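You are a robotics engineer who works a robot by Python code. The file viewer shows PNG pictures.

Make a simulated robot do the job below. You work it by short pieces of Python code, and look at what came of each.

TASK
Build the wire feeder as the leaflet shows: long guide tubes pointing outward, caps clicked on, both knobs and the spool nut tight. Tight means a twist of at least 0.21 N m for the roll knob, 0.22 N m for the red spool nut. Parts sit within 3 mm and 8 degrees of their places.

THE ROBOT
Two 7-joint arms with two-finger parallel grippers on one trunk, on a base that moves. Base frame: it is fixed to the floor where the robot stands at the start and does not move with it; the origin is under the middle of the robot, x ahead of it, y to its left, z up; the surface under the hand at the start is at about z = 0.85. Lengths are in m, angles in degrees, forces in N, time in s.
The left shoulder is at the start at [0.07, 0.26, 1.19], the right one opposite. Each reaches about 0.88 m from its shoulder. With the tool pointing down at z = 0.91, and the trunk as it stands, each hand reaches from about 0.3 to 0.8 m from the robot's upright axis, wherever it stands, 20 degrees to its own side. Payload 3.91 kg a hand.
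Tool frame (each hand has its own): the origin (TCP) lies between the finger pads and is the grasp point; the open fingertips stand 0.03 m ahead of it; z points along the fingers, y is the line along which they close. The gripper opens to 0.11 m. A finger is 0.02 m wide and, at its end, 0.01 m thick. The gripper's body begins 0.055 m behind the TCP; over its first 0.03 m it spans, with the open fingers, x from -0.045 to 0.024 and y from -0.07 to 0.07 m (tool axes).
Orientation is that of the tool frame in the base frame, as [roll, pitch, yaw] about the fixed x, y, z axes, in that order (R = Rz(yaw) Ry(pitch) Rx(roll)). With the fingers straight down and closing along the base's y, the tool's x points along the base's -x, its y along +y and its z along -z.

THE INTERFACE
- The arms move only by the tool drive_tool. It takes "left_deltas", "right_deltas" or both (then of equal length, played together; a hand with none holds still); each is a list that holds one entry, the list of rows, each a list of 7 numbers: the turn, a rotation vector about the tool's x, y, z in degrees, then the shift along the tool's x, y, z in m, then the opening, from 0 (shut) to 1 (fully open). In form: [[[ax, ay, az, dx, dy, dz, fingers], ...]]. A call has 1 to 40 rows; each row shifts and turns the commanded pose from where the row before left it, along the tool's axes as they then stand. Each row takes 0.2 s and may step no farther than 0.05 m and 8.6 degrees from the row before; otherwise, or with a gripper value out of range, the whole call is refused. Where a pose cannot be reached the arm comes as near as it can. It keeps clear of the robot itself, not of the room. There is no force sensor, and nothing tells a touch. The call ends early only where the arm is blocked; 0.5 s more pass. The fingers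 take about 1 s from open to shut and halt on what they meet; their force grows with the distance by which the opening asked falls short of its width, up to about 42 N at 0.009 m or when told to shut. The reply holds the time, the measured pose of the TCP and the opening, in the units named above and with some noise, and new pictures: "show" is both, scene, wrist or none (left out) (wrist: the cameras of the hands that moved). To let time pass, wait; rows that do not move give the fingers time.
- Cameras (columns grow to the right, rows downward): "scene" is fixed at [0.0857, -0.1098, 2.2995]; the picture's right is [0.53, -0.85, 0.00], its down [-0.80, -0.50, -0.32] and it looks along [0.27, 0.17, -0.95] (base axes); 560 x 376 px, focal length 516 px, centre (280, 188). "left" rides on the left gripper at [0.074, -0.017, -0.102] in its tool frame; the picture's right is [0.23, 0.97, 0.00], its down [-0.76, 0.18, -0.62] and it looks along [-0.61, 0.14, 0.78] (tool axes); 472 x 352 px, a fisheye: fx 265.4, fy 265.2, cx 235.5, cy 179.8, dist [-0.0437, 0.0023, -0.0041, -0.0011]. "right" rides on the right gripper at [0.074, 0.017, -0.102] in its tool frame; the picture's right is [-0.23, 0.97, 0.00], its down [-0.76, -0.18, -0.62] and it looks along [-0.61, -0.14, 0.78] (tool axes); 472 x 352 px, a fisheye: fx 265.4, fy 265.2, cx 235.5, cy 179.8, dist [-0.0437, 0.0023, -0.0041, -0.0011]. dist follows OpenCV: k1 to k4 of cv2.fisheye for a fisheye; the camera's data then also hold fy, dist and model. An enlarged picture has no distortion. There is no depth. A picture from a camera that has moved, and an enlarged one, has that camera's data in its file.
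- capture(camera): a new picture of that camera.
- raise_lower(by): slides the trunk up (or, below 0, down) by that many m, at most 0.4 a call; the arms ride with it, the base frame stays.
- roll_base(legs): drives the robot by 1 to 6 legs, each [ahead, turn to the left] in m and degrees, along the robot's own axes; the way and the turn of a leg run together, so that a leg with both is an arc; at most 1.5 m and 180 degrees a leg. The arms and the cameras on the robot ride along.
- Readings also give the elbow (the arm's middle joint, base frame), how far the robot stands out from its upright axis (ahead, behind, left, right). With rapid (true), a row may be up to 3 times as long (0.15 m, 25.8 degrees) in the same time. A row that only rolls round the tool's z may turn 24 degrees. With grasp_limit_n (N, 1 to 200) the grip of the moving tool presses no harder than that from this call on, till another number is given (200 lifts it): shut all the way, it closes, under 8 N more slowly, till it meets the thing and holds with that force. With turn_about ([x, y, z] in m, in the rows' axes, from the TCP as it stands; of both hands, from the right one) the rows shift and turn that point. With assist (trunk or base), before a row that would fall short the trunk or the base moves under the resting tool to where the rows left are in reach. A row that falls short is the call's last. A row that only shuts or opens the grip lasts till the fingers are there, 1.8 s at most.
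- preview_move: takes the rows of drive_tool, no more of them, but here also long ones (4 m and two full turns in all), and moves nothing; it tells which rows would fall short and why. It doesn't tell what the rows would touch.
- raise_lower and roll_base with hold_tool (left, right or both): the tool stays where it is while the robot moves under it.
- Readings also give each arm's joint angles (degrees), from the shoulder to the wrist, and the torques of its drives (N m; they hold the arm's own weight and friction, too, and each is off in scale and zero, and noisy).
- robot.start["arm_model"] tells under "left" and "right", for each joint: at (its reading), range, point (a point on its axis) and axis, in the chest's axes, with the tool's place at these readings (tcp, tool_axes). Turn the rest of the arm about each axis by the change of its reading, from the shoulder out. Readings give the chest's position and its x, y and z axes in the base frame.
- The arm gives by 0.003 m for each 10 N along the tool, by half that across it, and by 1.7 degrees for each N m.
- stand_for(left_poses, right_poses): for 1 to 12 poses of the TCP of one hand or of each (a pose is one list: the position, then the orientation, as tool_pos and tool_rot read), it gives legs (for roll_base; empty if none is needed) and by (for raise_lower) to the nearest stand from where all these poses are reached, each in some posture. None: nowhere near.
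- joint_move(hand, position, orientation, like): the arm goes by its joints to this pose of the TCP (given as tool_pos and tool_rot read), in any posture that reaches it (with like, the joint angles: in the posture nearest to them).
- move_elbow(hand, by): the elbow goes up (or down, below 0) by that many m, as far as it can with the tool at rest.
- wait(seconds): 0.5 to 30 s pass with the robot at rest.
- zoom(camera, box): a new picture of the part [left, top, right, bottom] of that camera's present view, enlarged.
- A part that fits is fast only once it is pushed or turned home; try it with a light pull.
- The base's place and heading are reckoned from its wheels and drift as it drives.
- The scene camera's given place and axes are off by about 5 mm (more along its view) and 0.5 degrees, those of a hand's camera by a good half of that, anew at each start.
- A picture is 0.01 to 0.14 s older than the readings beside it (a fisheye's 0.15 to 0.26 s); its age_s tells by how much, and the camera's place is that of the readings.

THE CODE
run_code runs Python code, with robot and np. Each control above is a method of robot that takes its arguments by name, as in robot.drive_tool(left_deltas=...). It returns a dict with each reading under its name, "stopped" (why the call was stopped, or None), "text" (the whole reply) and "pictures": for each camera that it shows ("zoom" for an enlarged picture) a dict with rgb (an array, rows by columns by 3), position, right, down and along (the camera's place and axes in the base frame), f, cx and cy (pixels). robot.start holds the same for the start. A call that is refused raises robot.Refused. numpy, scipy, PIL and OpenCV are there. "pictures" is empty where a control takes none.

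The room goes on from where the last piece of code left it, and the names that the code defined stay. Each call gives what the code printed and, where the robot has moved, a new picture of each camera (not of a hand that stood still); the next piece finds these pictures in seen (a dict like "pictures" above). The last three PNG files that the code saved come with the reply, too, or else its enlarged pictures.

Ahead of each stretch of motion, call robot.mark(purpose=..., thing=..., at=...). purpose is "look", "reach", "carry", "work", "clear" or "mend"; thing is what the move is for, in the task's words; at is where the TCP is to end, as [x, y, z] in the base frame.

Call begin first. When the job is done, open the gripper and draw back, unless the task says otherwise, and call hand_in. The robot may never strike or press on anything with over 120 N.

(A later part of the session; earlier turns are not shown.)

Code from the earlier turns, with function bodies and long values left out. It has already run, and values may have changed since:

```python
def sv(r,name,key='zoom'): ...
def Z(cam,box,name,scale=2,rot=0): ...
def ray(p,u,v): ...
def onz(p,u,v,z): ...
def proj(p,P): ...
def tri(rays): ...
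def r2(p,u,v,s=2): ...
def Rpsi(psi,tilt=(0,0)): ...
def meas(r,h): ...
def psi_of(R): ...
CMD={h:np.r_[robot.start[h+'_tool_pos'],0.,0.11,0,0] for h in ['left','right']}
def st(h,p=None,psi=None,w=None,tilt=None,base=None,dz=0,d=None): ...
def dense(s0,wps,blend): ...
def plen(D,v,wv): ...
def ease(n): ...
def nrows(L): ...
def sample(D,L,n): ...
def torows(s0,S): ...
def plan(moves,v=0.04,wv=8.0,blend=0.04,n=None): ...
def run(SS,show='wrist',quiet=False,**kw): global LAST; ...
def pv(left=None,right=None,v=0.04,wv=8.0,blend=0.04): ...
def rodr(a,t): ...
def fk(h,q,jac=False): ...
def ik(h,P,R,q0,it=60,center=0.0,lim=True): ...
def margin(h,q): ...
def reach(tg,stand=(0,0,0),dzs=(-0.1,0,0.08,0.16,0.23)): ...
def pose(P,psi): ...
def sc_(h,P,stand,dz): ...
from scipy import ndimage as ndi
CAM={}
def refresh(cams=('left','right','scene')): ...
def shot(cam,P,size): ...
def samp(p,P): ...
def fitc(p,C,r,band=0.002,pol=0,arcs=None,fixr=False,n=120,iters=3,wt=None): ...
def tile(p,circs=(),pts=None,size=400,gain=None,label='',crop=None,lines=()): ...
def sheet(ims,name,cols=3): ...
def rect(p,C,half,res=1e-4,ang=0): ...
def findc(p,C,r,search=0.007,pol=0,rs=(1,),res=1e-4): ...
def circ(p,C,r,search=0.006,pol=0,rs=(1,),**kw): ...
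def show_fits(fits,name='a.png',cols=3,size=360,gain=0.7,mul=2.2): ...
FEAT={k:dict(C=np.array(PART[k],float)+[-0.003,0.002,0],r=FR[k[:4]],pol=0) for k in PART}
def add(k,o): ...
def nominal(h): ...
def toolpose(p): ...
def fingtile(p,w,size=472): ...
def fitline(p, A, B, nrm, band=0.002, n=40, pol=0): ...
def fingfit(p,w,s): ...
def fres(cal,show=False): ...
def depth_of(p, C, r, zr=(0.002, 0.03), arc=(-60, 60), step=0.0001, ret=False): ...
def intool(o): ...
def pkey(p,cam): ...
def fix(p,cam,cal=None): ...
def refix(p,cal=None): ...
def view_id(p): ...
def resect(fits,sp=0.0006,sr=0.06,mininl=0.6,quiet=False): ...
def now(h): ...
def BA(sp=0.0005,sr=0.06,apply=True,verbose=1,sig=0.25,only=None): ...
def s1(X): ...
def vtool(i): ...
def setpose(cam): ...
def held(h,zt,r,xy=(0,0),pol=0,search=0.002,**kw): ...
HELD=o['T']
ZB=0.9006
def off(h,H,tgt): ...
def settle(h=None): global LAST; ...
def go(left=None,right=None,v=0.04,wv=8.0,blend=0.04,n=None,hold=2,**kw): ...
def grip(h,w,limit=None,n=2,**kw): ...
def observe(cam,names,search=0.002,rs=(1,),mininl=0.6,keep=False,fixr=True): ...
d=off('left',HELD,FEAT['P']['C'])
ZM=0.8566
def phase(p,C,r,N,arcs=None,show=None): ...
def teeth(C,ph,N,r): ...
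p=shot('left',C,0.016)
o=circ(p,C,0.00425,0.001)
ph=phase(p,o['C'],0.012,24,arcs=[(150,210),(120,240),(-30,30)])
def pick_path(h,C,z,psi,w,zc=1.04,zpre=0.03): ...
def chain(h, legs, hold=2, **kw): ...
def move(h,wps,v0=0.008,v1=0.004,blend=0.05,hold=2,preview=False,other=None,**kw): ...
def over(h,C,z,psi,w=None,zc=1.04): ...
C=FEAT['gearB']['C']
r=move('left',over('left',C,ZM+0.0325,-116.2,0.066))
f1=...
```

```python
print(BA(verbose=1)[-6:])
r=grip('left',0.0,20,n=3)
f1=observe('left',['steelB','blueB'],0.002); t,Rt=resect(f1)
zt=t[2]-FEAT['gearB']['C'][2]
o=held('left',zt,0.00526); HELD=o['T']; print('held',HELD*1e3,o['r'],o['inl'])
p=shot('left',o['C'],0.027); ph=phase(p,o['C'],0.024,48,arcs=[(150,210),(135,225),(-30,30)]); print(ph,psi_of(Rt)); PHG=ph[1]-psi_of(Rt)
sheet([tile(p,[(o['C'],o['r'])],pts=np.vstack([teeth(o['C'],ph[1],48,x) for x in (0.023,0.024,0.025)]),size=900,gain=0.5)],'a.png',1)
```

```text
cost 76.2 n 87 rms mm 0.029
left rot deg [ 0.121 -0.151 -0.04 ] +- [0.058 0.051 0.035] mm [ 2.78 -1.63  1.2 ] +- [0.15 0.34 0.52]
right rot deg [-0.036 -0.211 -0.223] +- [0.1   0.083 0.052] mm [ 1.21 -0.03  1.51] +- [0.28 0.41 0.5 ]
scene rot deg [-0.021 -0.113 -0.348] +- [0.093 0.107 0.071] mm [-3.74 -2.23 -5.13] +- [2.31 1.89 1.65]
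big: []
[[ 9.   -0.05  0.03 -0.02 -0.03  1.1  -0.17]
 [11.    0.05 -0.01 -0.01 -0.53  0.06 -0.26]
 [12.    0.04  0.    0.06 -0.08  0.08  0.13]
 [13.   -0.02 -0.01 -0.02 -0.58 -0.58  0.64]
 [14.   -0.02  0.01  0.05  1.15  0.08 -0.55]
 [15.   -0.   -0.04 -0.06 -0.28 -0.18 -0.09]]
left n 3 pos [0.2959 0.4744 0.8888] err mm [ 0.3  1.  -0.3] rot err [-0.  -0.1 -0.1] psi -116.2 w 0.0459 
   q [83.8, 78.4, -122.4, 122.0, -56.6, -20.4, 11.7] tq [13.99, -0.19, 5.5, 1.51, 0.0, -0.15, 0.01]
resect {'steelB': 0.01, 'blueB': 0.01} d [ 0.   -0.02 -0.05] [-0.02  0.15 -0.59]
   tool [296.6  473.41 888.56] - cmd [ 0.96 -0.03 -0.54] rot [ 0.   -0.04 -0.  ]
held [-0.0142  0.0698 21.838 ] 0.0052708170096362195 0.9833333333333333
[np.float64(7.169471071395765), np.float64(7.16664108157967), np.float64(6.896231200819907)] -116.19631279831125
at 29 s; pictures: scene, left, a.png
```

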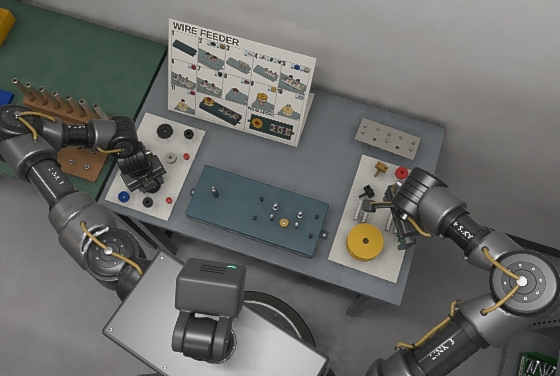

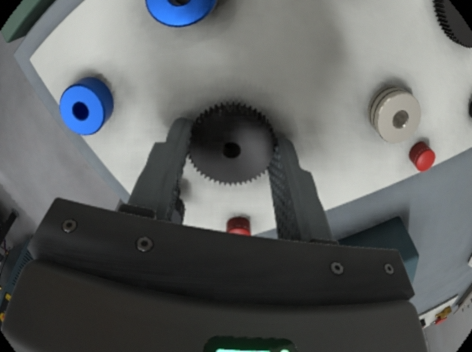

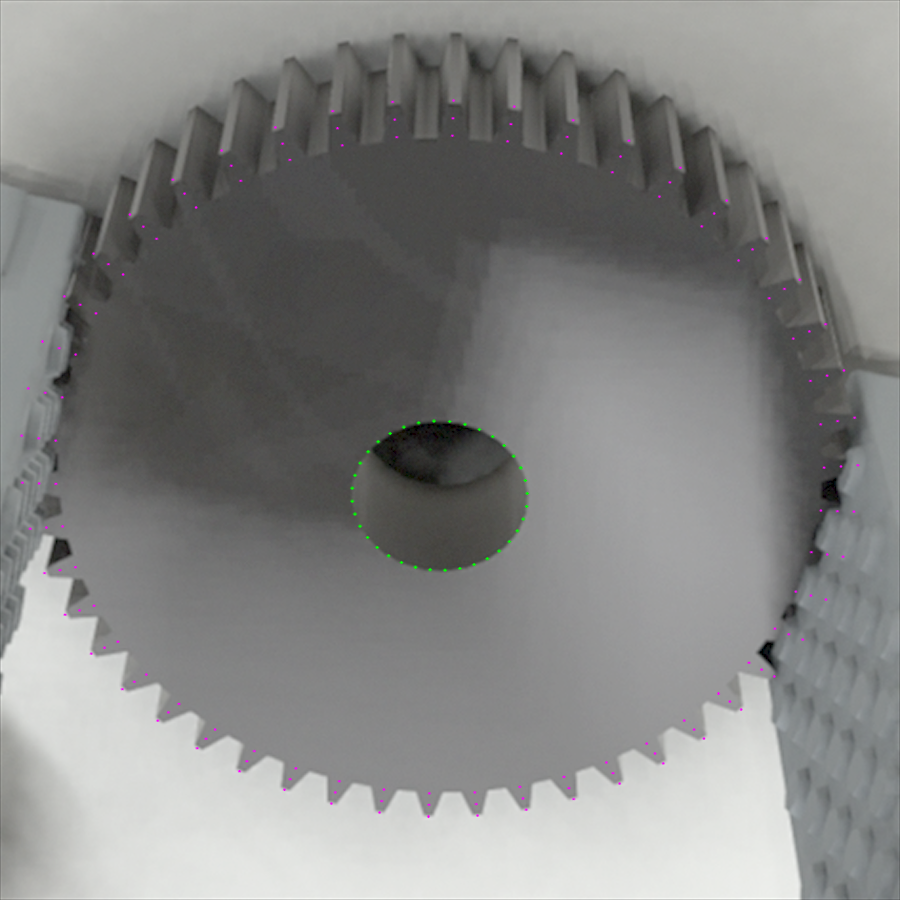

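```python
def tcp_for(tgt,H,psi): 
    return np.array(tgt[:2])-Rpsi(psi).apply(H)[:2]
psi=-116.0; xy=tcp_for(FEAT['D2']['C'],HELD,psi)-[0.0007,-0.001]
robot.mark(purpose='carry',thing='black gear',at=[xy[0],xy[1],ZB+0.0318])
r=move('left',over('left',xy,0.9433+0.0318+0.005,psi))
FEAT['I2']['C']=FEAT['I1']['C']+FEAT['D2']['C']-FEAT['D1']['C']
FEAT['pinP']=dict(C=np.r_[FEAT['P']['C'][:2],ZB+0.01],r=0.00425,pol=0)
if r:
    f1=observe('left',['D1','I1','I2','C','D','B','P'],0.0025,keep=True); show_fits(f1,'a.png',cols=4,size=240); resect(f1)
    d=off('left',HELD,FEAT['D2']['C'])
```

```text
left n 21 pos [0.4058 0.0436 0.9805] err mm [ 0.8 -1.   0.4] rot err [-0.1 -0.1  0.1] psi -116.0 w 0.0459 
   q [103.2, -0.1, -122.6, 113.8, -55.1, -0.3, 83.9] tq [31.08, -0.34, 6.55, -1.03, -0.15, 0.09, 0.02]
D1 [0.389  0.1135 0.943 ] r 2.97 inl 1.00
I2 [0.4392 0.0514 0.9388] r 5.00 inl 0.87
C [0.4618 0.0095 0.9114] r 4.31 inl 0.73
D [ 0.4039 -0.0025  0.9114] r 4.29 inl 0.37
P [0.3975 0.0785 0.9099] r 3.97 inl 0.89
resect {'D1': 0.02, 'I2': 0.04, 'C': 0.04, 'P': 0.02} d [ 0.02  0.03 -0.04] [-0.21 -0.05 -0.31]
   tool [406.64  43.32 980.28] - cmd [ 1.59 -1.31  0.18] rot [-0.1   0.03  0.12]
part [406.73  43.27 958.44] to go [-0.93  0.31]
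at 34 s; pictures: scene, left, a.png
```

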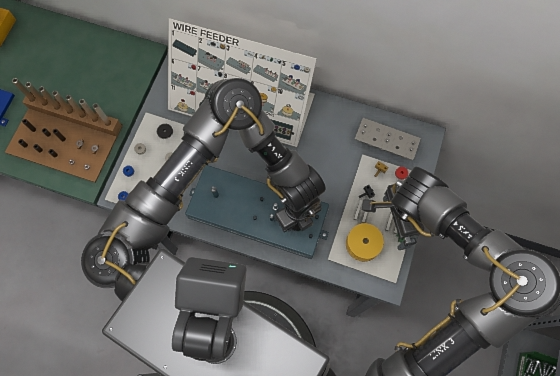

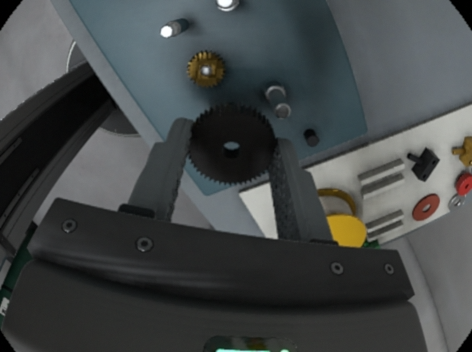

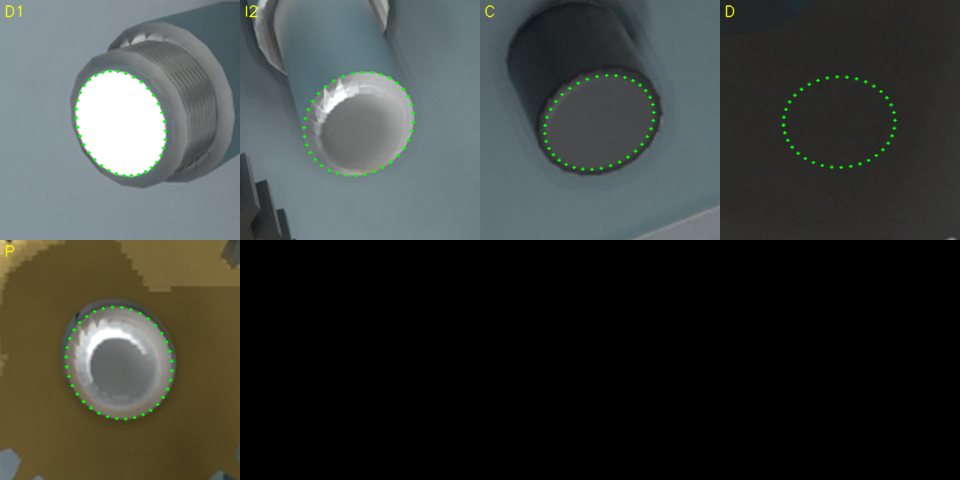

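```python
def pinphase():
    C=np.r_[FEAT['P']['C'][:2],ZB+0.0098]; p=shot('left',C,0.016); ph=phase(p,C,0.012,24,arcs=[(150,210),(120,240),(0,360)]); print('pinion phase',np.round(ph,2)); return ph[1]
def want(php,D):
    v=FEAT[D]['C']-FEAT['P']['C']; th=np.degrees(np.arctan2(v[1],v[0])); return (th+180-((php-th)%15)/2+3.75)%7.5
php=pinphase(); t,Rt=now('left'); print('want',want(php,'D2'),'have',(PHG+psi_of(Rt))%7.5)
z1=CMD['left'][2]-(t[2]-HELD[2]-0.01-0.9125)
r=move('left',[st('left',d=d*1.2,dz=-0.004),st('left',d=d*1.2,dz=z1-CMD['left'][2])],v0=0.004,v1=0.005,blend=0.002)
f1=observe('left',['D1','I2','C','P','D2'],0.002,keep=True); resect(f1); d=off('left',HELD,FEAT['D2']['C'])
o=held('left',HELD[2],0.00526); print('held',o['T']*1e3,o['r'],o['inl'])
B1=fix(Z('left',[160,60,300,190],'b.png'),'left')
```

```text
pinion phase [2.69 2.71 9.18]
want 0.4172127633156606 have 7.245708730278622
left n 7 pos [0.4049 0.045  0.9445] err mm [ 1.  -0.   0.3] rot err [-0.2 -0.   0.2] psi -116.0 w 0.0459 
   q [98.7, -1.1, -125.5, 111.1, -53.6, -4.1, 82.1] tq [28.82, -1.56, 5.99, 0.34, -0.16, 0.56, 0.0]
resect {'D1': 0.02, 'I2': 0.02, 'C': 0.02, 'P': 0.04, 'D2': 0.03} d [ 0.03 -0.    0.02] [-0.09  0.56 -0.35]
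   tool [405.3   43.82 944.52] - cmd [ 1.37 -1.19  0.36] rot [-0.18  0.06  0.12]
part [405.42  43.76 922.69] to go [ 0.38 -0.18]
held [-0.0634  0.038  21.838 ] 0.0052419608578756485 0.4583333333333333
at 36 s; pictures: scene, left, b.png
```

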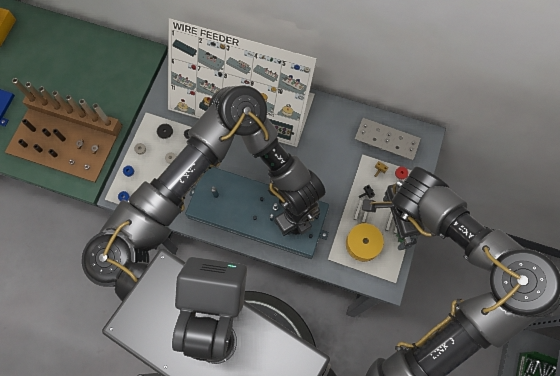

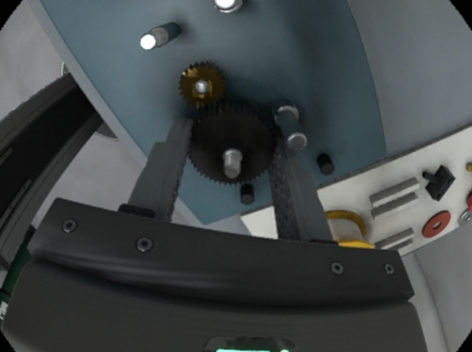

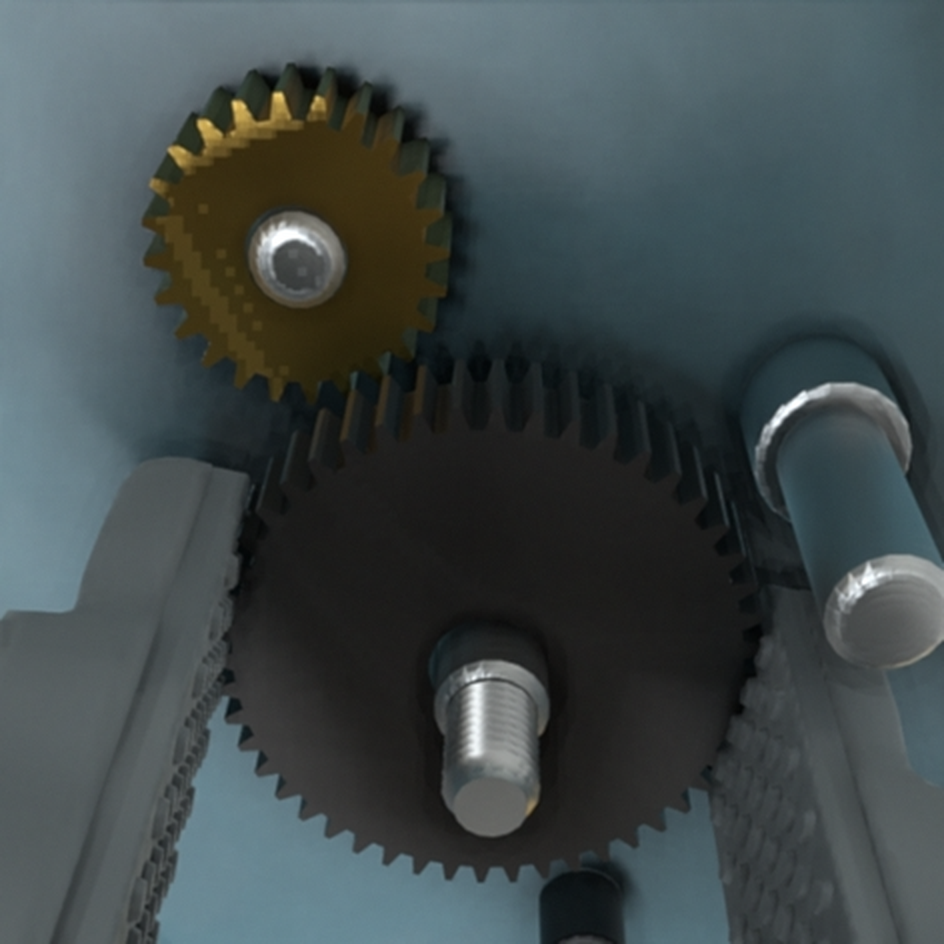

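```python
r=go(left=[st('left',d=d*0.7,dz=-0.002,psi=-115.55),st('left',d=d*0.7,dz=-0.0118,psi=-115.55)],n=4,blend=0.001)
f1=observe('left',['D1','I2','C','P','D2'],0.002,keep=True); resect(f1); d=off('left',HELD,FEAT['D2']['C'])
o=held('left',HELD[2],0.00526); print('held',o['T']*1e3,o['r'],o['inl'])
p=shot('left',[0.401,0.062,0.91],0.03); sheet([tile(p,size=900,gain=0.5)],'a.png',1)
```

```text
left n 6 pos [0.4054 0.0436 0.9314] err mm [ 1.2 -1.3 -1. ] rot err [-0.2  -0.1  -0.05] psi -115.5 w 0.0459 
   q [97.1, -1.3, -126.2, 109.9, -53.2, -5.1, 81.7] tq [29.95, -0.73, 5.82, 0.03, -0.35, 0.38, 0.01]
resect {'D1': 0.02, 'I2': 0.03, 'C': 0.07, 'P': 0.04, 'D2': 0.05} d [0.05 0.06 0.01] [ 0.57 -0.57 -1.45]
   tool [405.22  43.82 932.18] - cmd [ 1.03 -1.06 -0.18] rot [-0.32  0.05  0.08]
part [405.39  43.74 910.34] to go [ 0.41 -0.16]
held [-1.052   0.2354 21.8384] 0.005622523014500383 0.425
at 37 s; pictures: scene, left, a.png
```

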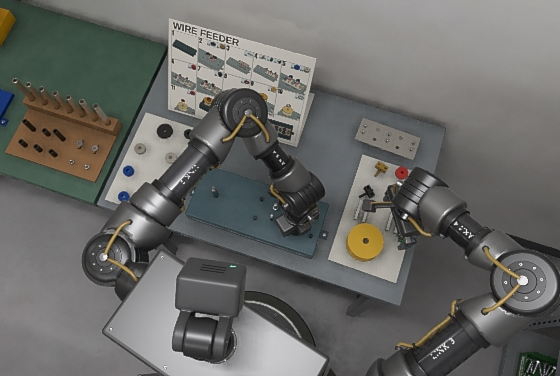

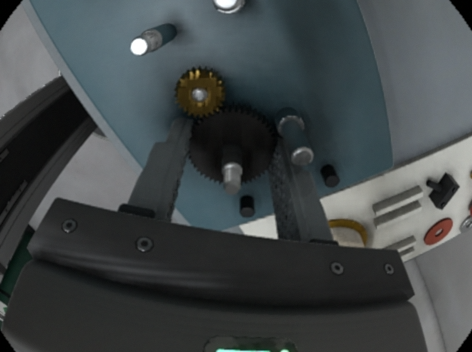

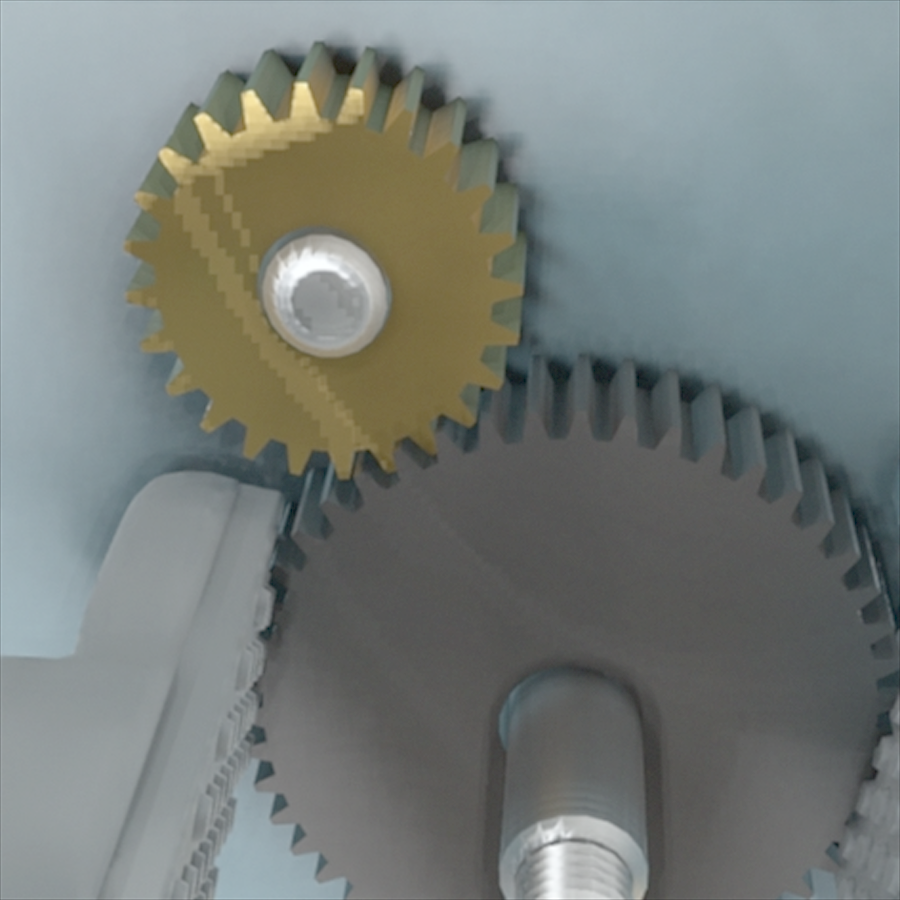

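```python
robot.mark(purpose='clear',thing='black gear',at=list(CMD['left'][:3]))
r=grip('left',0.059,n=3)
f1=observe('left',['D1','I2','C','P','D2'],0.002); resect(f1); php=pinphase()
p=shot('left',[0.401,0.062,0.91],0.03); sheet([tile(p,size=600,gain=0.5)],'b.png',1)
C=FEAT['gearA']['C']
robot.mark(purpose='reach',thing='second black gear',at=[C[0],C[1],ZM+0.0325])
r=move('left',over('left',C[:2]-[0.0007,-0.0005],ZM+0.0328,-36.2,0.066))
if r:
    f1=observe('left',['gearA','knobA','steelB','steelA','capA'],0.003,keep=True); show_fits(f1,'a.png',cols=4,size=240); resect(f1)
    print(intool(circ(refix(f1['gearA']['p']),C,0.00526,0.002))*1e3)
```

```text
left n 3 pos [0.405  0.0441 0.9317] err mm [ 0.8 -0.8 -0.7] rot err [-0.1  -0.1  -0.05] psi -115.5 w 0.0589 
   q [97.1, -1.2, -126.2, 110.0, -53.3, -5.1, 81.7] tq [30.02, -0.93, 6.24, -0.8, -0.07, 0.0, 0.01]
resect {'D1': 0.03, 'I2': 0.05, 'C': 0.09, 'P': 0.04, 'D2': 0.06} d [ 0.06  0.08 -0.01] [ 0.69 -0.65 -1.48]
   tool [404.83  44.29 932.42] - cmd [ 0.64 -0.59  0.06] rot [-0.26  0.05  0.09]
pinion phase [2.9  3.25 9.47]
left n 24 pos [0.4576 0.5472 0.8892] err mm [ 0.7  0.1 -0.2] rot err [-0.   0.2  0.2] psi -36.2 w 0.0655 
   q [87.6, 62.7, -122.1, 84.4, -55.9, 2.0, 76.2] tq [24.72, -0.75, 6.35, -1.39, -0.11, -0.03, 0.01]
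gearA [0.4583 0.5455 0.8667] r 5.27 inl 0.88
knobA [0.4825 0.4706 0.8822] r 4.31 inl 0.39
steelB [0.3961 0.4763 0.8706] r 5.97 inl 1.00
capA [0.4253 0.4398 0.8685] r 8.99 inl 0.59
resect {'gearA': 0.02, 'steelB': 0.03} d [ 0.04 -0.   -0.05] [-0.74  1.1  -0.03]
   tool [457.81 546.18 887.84] - cmd [ 0.96 -0.94 -1.56] rot [-0.05  0.18  0.25]
[ 0.4262  0.174  21.1427]
at 43 s; pictures: scene, left, b.png, a.png
```

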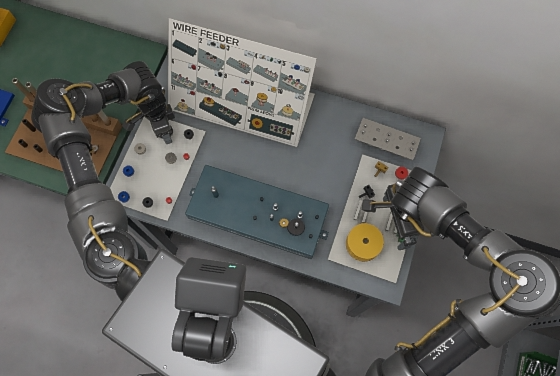

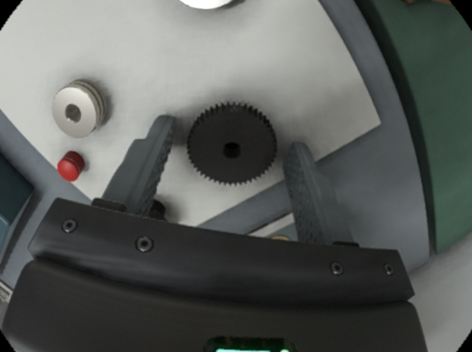

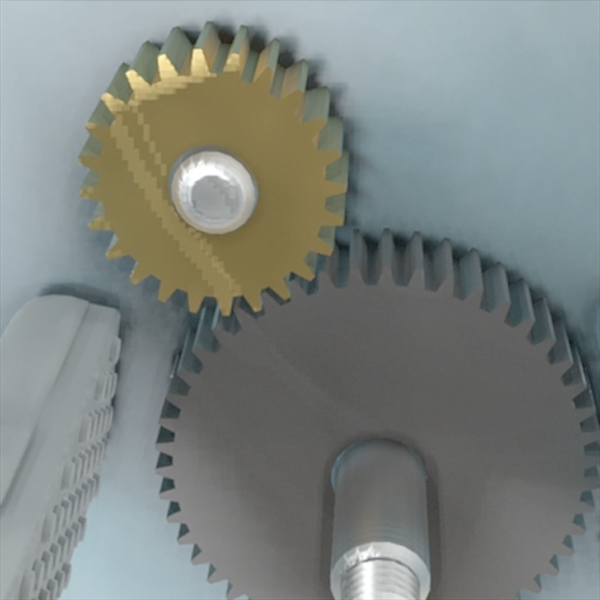

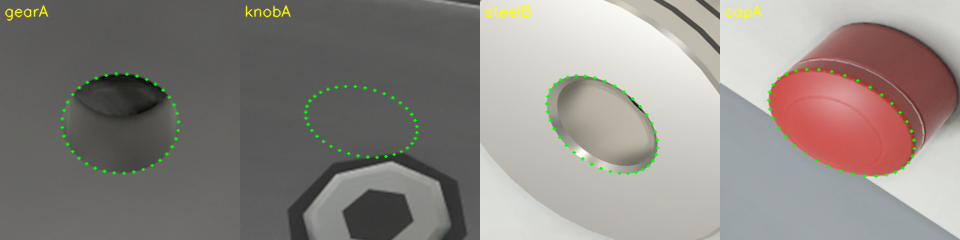

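```python
z0=now('left')[0][2]
r=grip('left',0.0,20,n=3)
zt=z0-FEAT['gearA']['C'][2]
o=held('left',zt,0.00526); HELD=o['T']; print('held',HELD*1e3,o['r'],o['inl']); t,Rt=now('left')
p=shot('left',o['C'],0.027); ph=phase(p,o['C'],0.024,48,arcs=[(150,210),(135,225),(-30,30)]); print(ph,psi_of(Rt)); PHG=ph[1]-psi_of(Rt)
php=3.3; w_=want(php,'D1'); psi=-36.2+((w_-PHG+36.2+3.75)%7.5-3.75); print('want',w_,'psi',psi)
xy=tcp_for(FEAT['D1']['C'],HELD,psi)-[0.001,-0.001]
robot.mark(purpose='carry',thing='second black gear',at=[xy[0],xy[1],ZB+0.0315])
r=move('left',over('left',xy,0.9433+HELD[2]+0.01+0.005,psi))
if r:
    f1=observe('left',['D2','I1','I2','A','B','P'],0.0025,keep=True); show_fits(f1,'a.png',cols=6,size=200); resect(f1)
    d=off('left',HELD,FEAT['D1']['C'])
    o=held('left',zt,0.00526); print('held',o['T']*1e3,o['r'],o['inl'])
```

```text
left n 3 pos [0.4573 0.5471 0.8906] err mm [ 0.4 -0.   1.2] rot err [-0.   0.2  0.2] psi -36.2 w 0.047 
   q [87.6, 62.8, -122.0, 84.4, -56.0, 2.0, 76.1] tq [23.95, -1.07, 6.33, -1.49, 0.02, -0.1, 0.01]
held [ 0.3089 -0.034  21.1424] 0.00523430022982252 0.8916666666666667
[np.float64(3.76053209065964), np.float64(3.758121004637578), np.float64(4.028105883085418)] -36.47063272852069
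want 0.1274429597108906 psi -32.60131077344738
left n 21 pos [0.3872 0.1148 0.9792] err mm [-0.8  0.4 -0.2] rot err [-0.1 -0.2  0.2] psi -32.6 w 0.047 
   q [95.2, 13.9, -112.9, 124.0, -69.2, -7.8, 164.9] tq [30.42, -1.31, 6.84, 0.16, -0.11, 0.04, 0.0]
D2 [0.4034 0.042  0.943 ] r 2.97 inl 0.35
I1 [0.423  0.1222 0.9388] r 4.97 inl 0.40
I2 [0.4403 0.0519 0.9388] r 5.00 inl 0.92
A [0.4238 0.1698 0.9114] r 4.31 inl 0.60
B [0.3671 0.156  0.9114] r 4.34 inl 0.96
P [0.3977 0.0792 0.9099] r 3.97 inl 0.34
resect {'I2': 0.02, 'A': 0.06, 'B': 0.05} d [-0.06  0.05 -0.04] [-0.76 -0.44 -0.52]
   tool [388.82 113.09 978.53] - cmd [ 0.77 -1.31 -0.92] rot [-0.12 -0.16  0.22]
part [388.61 113.23 957.38] to go [0.16 0.3 ]
held [ 0.2642 -0.0306 21.1403] 0.005251041846186993 0.975
at 50 s; pictures: scene, left, a.png
```

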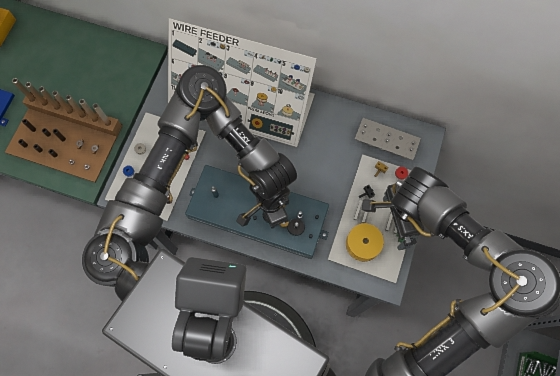

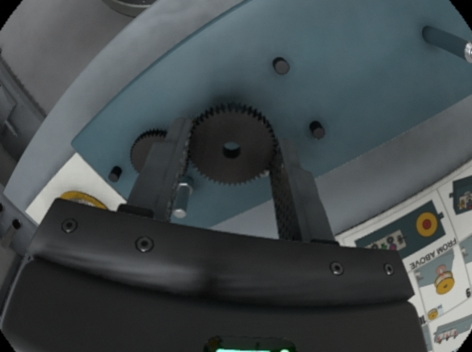

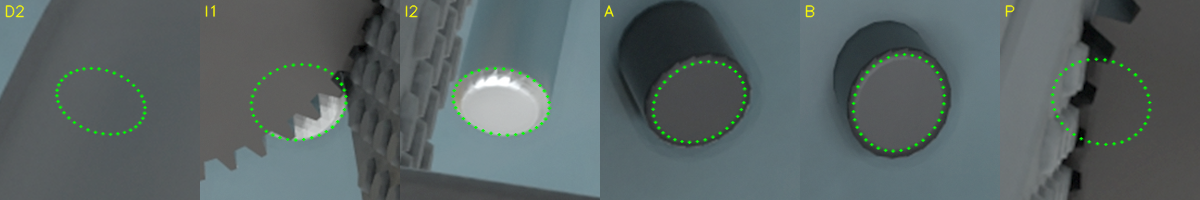

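```python
def lower(h,d,dz,v1=0.004,**kw):
    s=st(h,d=d,dz=max(dz*0.3,-0.004),**kw); e=st(h,d=d,dz=dz,**kw); return move(h,[s,e],v0=0.004,v1=v1,blend=0.002)
t,Rt=now('left')
r=lower('left',d,-(t[2]-HELD[2]-0.01-0.907))
f1=observe('left',['D1','I1','I2','A','B','D2','P'],0.0025,keep=True); show_fits(f1,'a.png',cols=7,size=170); resect(f1)
d=off('left',HELD,FEAT['D1']['C'])
p=shot('left',[0.393,0.105,0.912],0.036); sheet([tile(p,size=900,gain=0.5)],'b.png',1)
```

```text
left n 8 pos [0.3885 0.116  0.9394] err mm [0.3 1.3 0.3] rot err [-0.1 -0.1  0.2] psi -32.6 w 0.047 
   q [90.0, 13.5, -115.2, 120.1, -67.9, -12.4, 161.4] tq [31.21, -1.66, 7.0, 0.43, -0.15, -0.07, 0.02]
D1 [0.3881 0.1144 0.943 ] r 2.97 inl 1.00
I1 [0.4214 0.1224 0.9388] r 4.97 inl 0.90
I2 [0.4372 0.0518 0.9388] r 5.00 inl 0.53
A [0.4221 0.17   0.9114] r 4.31 inl 0.55
B [0.3654 0.1562 0.9114] r 4.34 inl 0.74
D2 [0.4062 0.046  0.943 ] r 2.97 inl 0.41
P [0.3965 0.0794 0.9099] r 3.97 inl 0.61
resect {'D1': 0.04, 'I1': 0.09, 'B': 0.04, 'P': 0.07} d [-0.05  0.    0.02] [ 0.8  -0.84 -0.22]
   tool [388.83 113.55 939.32] - cmd [ 0.62 -1.15  0.26] rot [-0.18 -0.07  0.15]
part [388.61 113.74 918.18] to go [ 0.16 -0.2 ]
at 51 s; pictures: scene, left, a.png, b.png
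```

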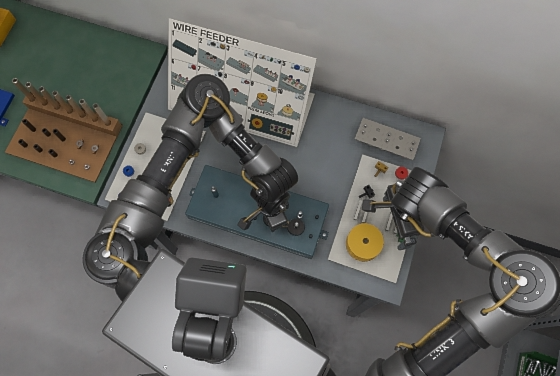

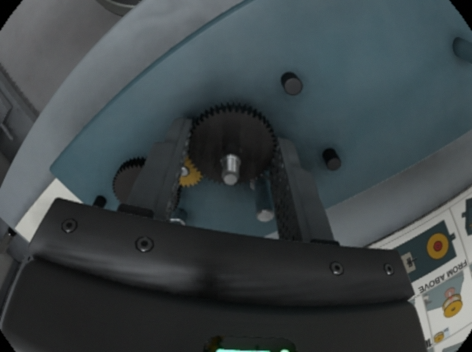

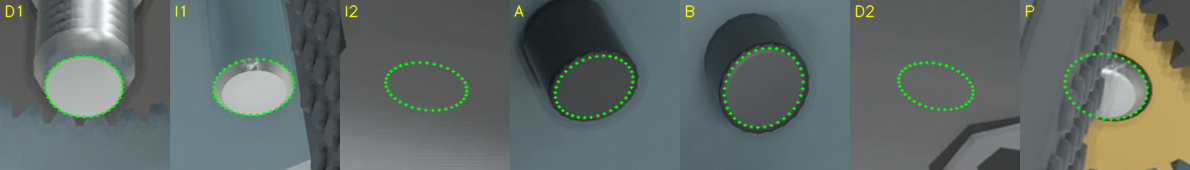

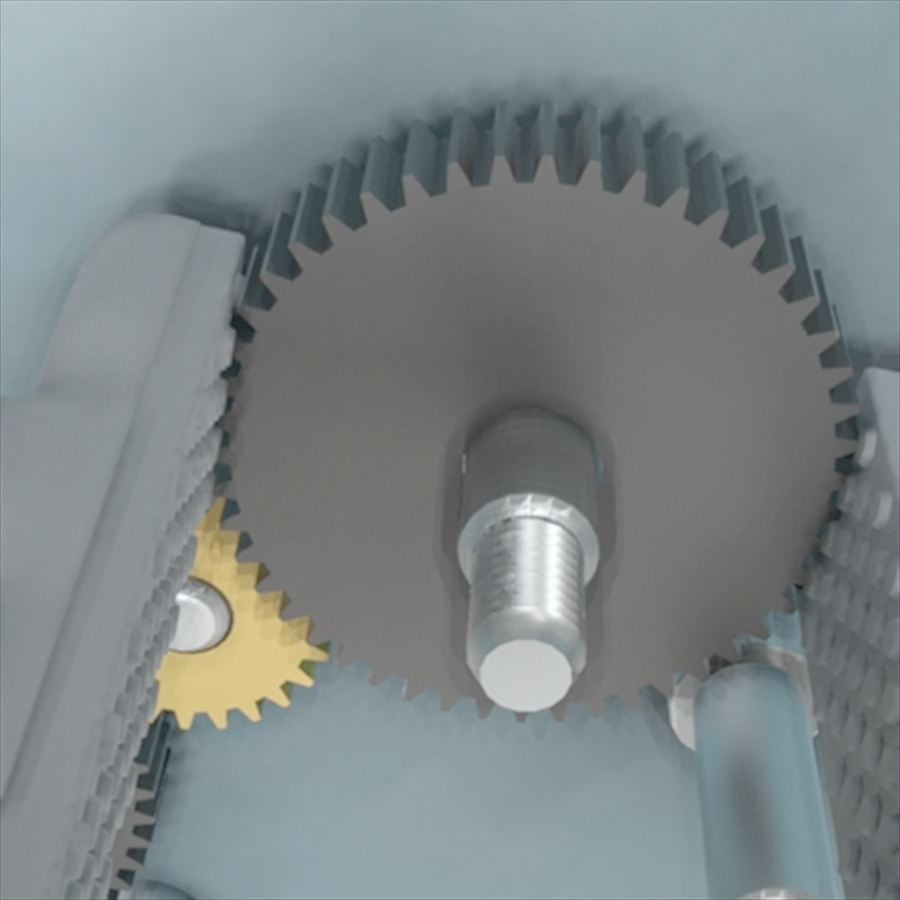

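```python
r=go(left=[st('left',dz=-0.0077)],n=3)
f1=observe('left',['D1','I1','A','B','P'],0.0025); resect(f1)
d=off('left',HELD,FEAT['D1']['C'])
p=shot('left',[0.393,0.105,0.912],0.036); sheet([tile(p,size=900,gain=0.5)],'b.png',1)
```

```text
left n 5 pos [0.3894 0.1141 0.9318] err mm [ 1.2 -0.6  0.4] rot err [-0.1 -0.1  0.2] psi -32.6 w 0.047 
   q [89.1, 13.4, -115.6, 119.2, -67.6, -13.2, 160.6] tq [30.19, -1.61, 6.87, 0.35, -0.1, -0.13, 0.03]
resect {'D1': 0.03, 'B': 0.03} d [-0.04  0.01  0.01] [ 0.42 -0.8  -1.16]
   tool [388.64 113.57 932.15] - cmd [ 0.43 -1.13  0.79] rot [-0.17 -0.2   0.15]
part [388.46 113.72 911.  ] to go [ 0.31 -0.18]
at 53 s; pictures: scene, left, b.png
```

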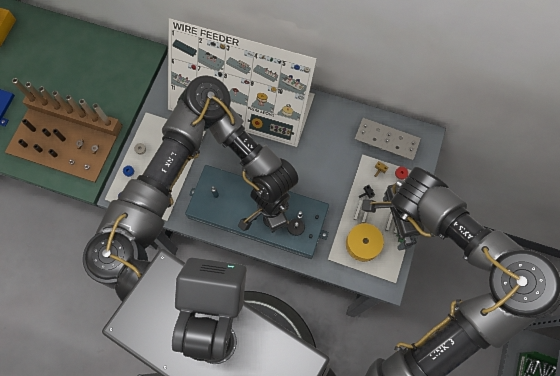

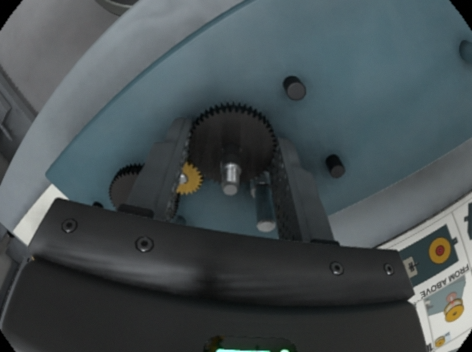

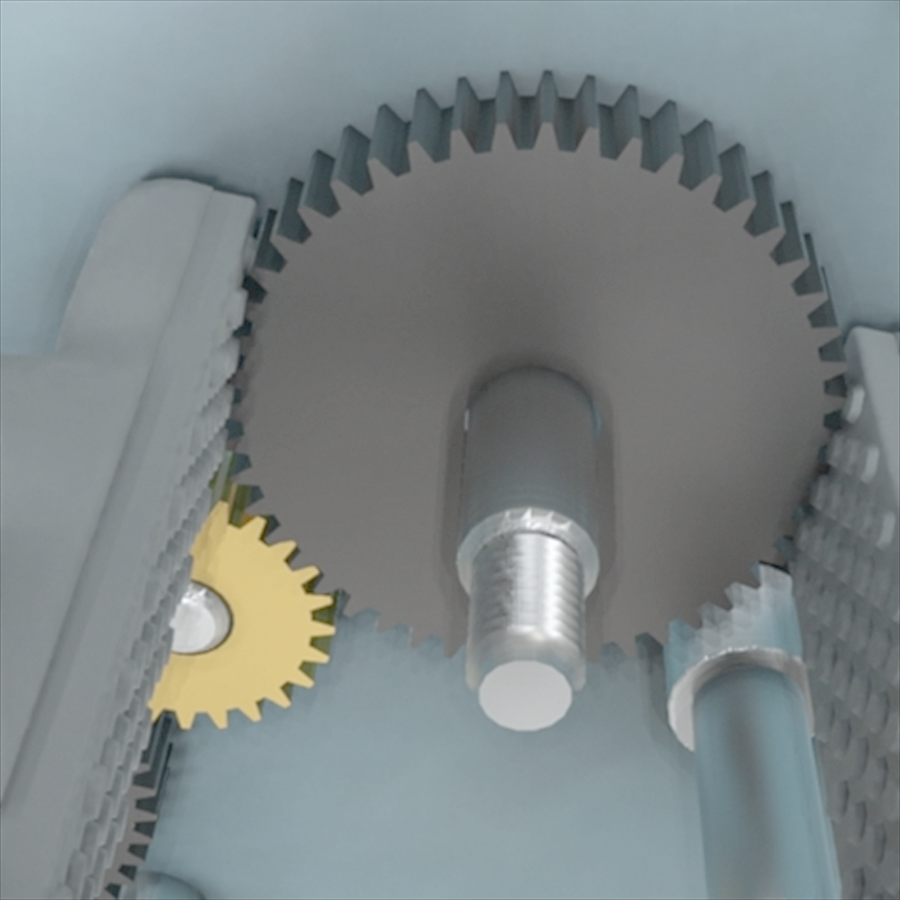

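```python
robot.mark(purpose='clear',thing='second black gear',at=[0.36,0.40,1.08])
r=grip('left',0.059,n=3)
f1=observe('left',['D1','I1','A','B','P'],0.0025,keep=True); resect(f1)
pI=shot('left',FEAT['I1']['C']-[0,0,0.02],0.022)
s=CMD['left']
r=move('left',[st('left',[s[0],s[1],1.05]),st('left',[0.36,0.40,1.08],-70,0.05)],v1=0.02)
f1=observe('left',['gearA','knobA','steelB','steelA','blueA','capA','capB','post'],0.003,keep=False); 
for k in ['knobA','steelB','steelA','capA','post']:
    if k in f1 and f1[k]['inl']>0.6: add(k,f1[k])
refresh(['scene'])
Z('scene',[240,175,333,237],'a.png')
I=FEAT['I1']['C']
sheet([tile(pI,[(np.r_[I[:2],z],r_)],size=400,gain=0.5,label='%.4f %.4f'%(z,r_)) for z,r_ in [(0.9116,0.007),(0.9146,0.0065),(0.9166,0.006)]],'b.png')
```

```text
left n 3 pos [0.3896 0.1141 0.9316] err mm [ 1.4 -0.6  0.2] rot err [-0.1 -0.1  0.2] psi -32.6 w 0.0585 
   q [89.0, 13.4, -115.6, 119.1, -67.6, -13.2, 160.6] tq [29.17, -1.82, 6.43, 0.48, -0.07, 0.03, 0.01]
resect {'D1': 0.02, 'B': 0.03, 'P': 0.02} d [-0.01  0.02  0.01] [ 0.48 -0.85 -1.27]
   tool [388.86 113.55 931.8 ] - cmd [ 0.65 -1.15  0.44] rot [-0.18 -0.17  0.14]
left n 13 pos [0.3604 0.4002 1.0799] err mm [ 0.4  0.2 -0.1] rot err [ 0.1 -0.  -0.1] psi -70.0 w 0.0502 
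   q [121.5, 65.6, -122.3, 136.1, -78.9, 6.5, 87.5] tq [17.8, -7.21, 6.28, -1.38, -0.2, -0.02, 0.06]
at 57 s; pictures: scene, left, a.png, b.png
```

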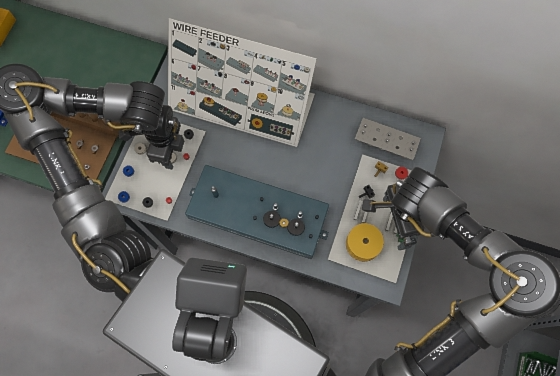

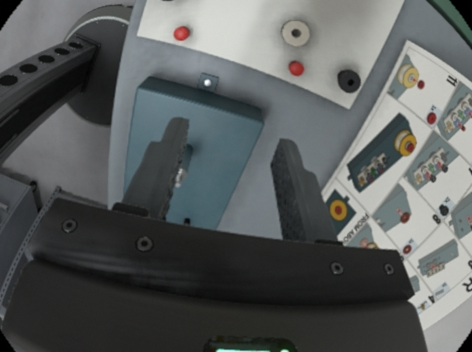

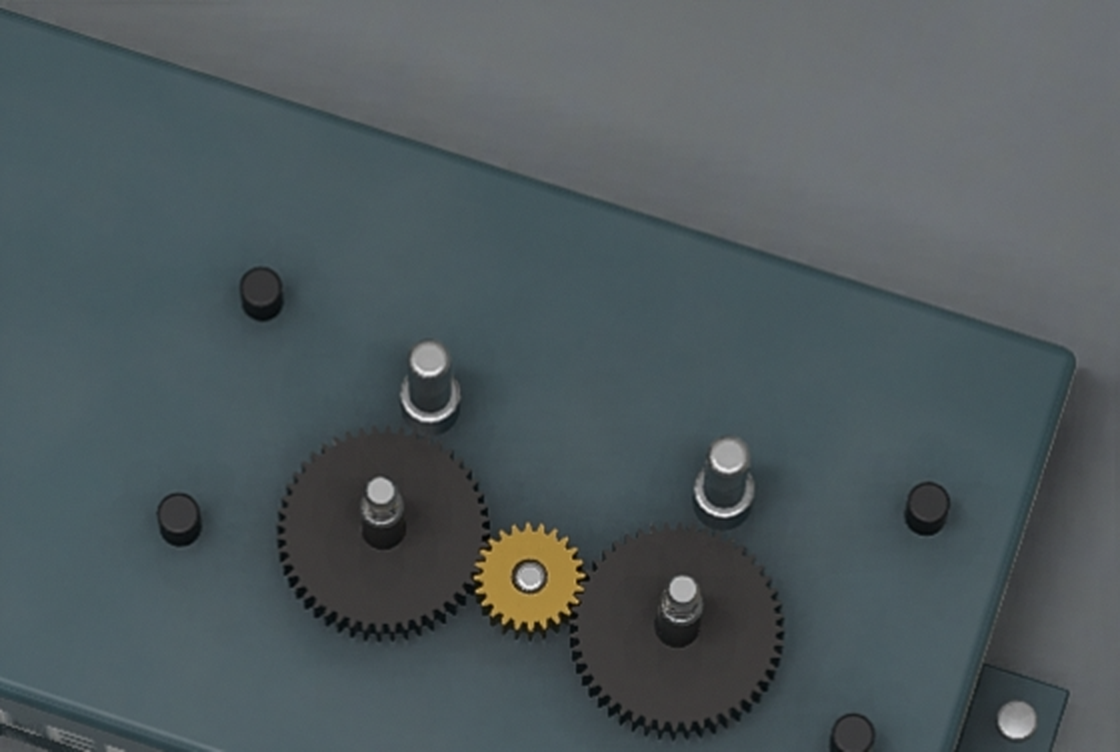

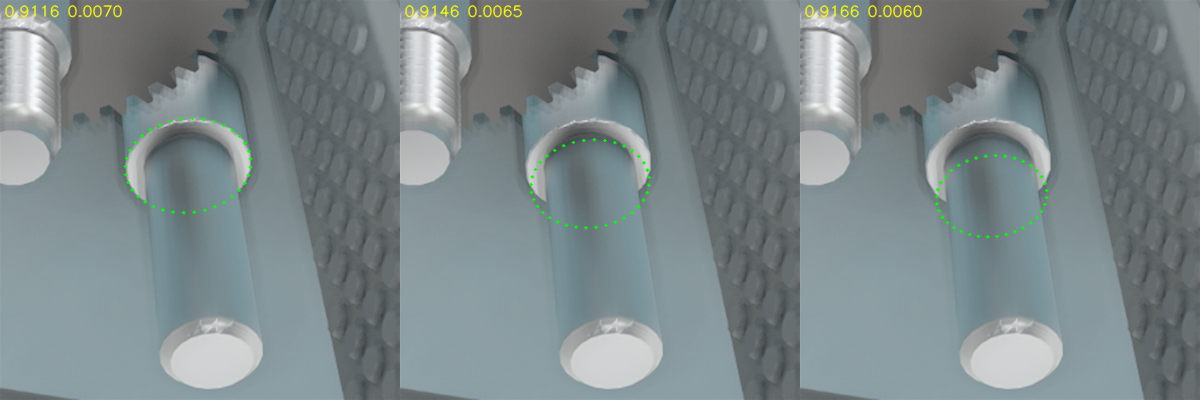

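```python
refresh(['right'])
RP=fix(Z('right',[375,50,462,155],'a.png'),'right')
RG=fix(Z('right',[320,25,400,105],'b.png'),'right')
RG2=fix(Z('right',[220,65,300,130],'c.png'),'right')
```

```text
at 57 s; pictures: a.png, b.png, c.png
```

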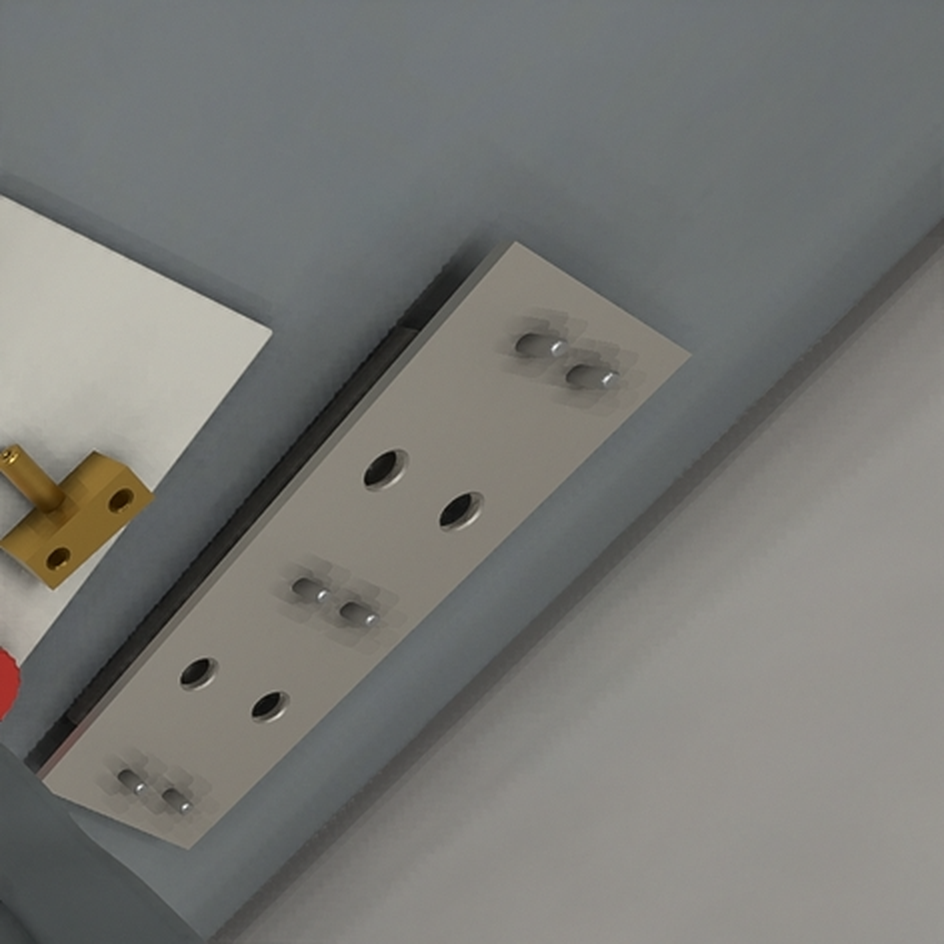

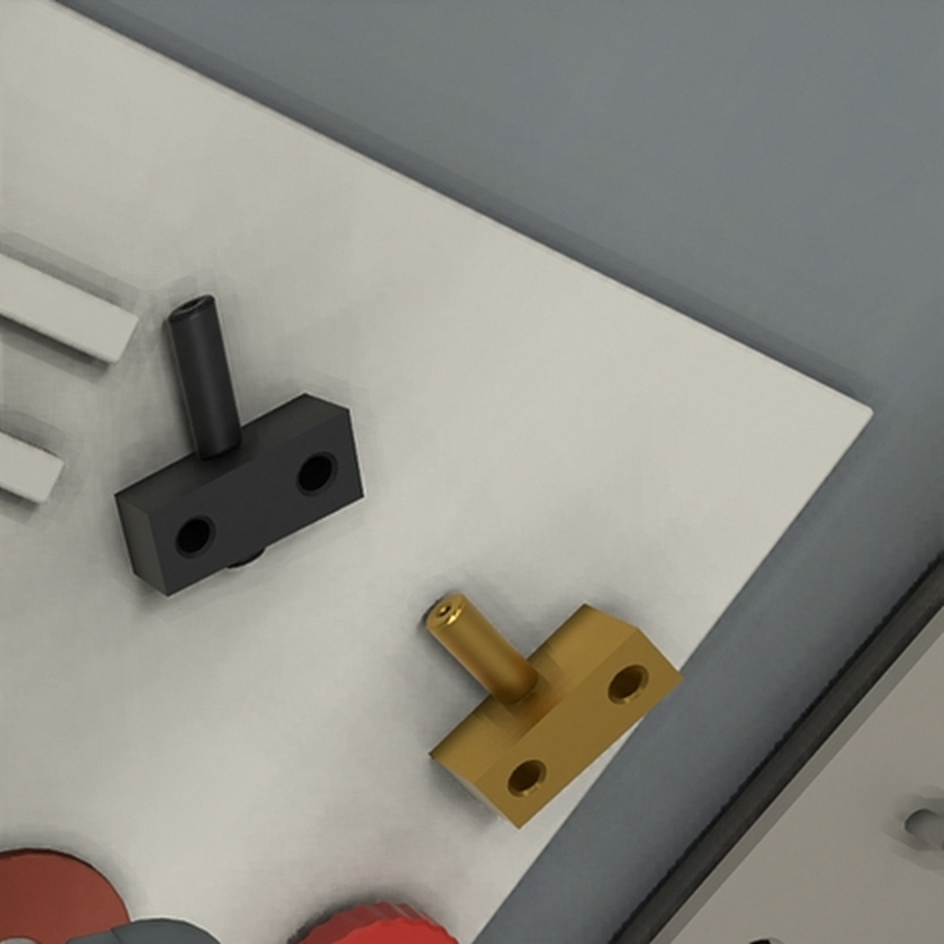

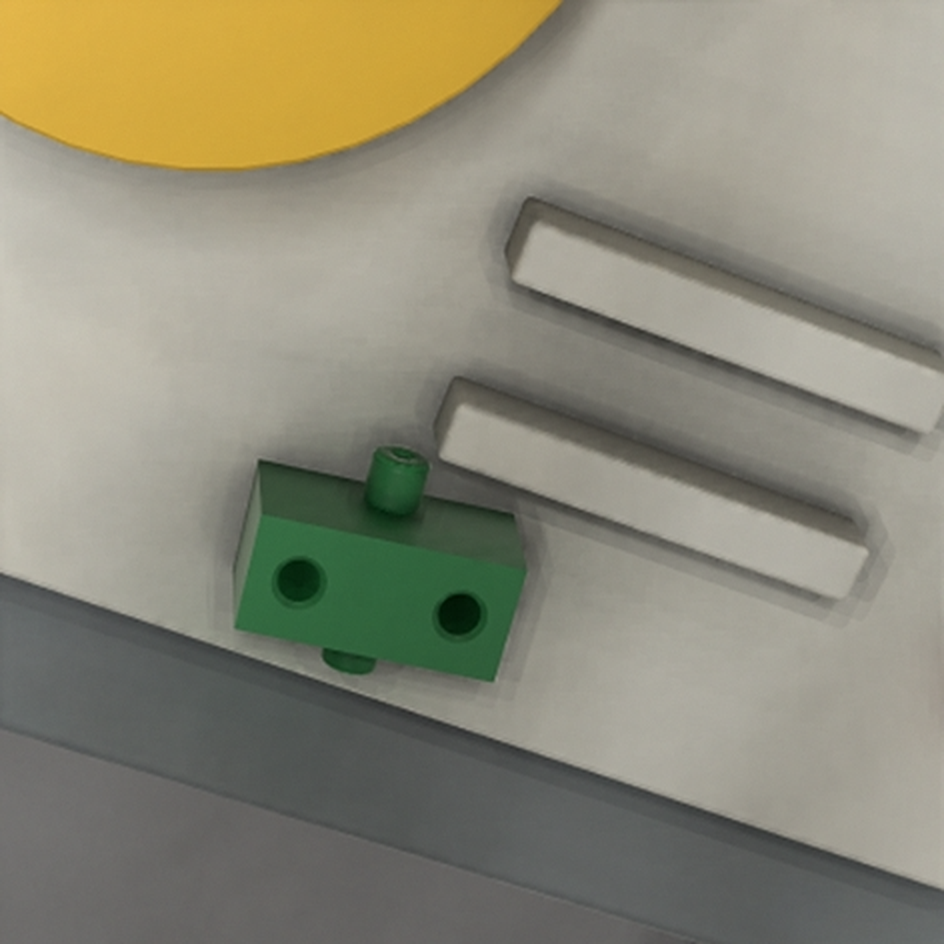

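```python
SP=fix(Z('scene',[345,110,438,172],'a.png'),'scene')
SG=fix(Z('scene',[340,152,433,214],'b.png'),'scene')
SG2=fix(Z('scene',[340,200,433,262],'c.png'),'scene')
```

```text
at 57 s; pictures: a.png, b.png, c.png
```

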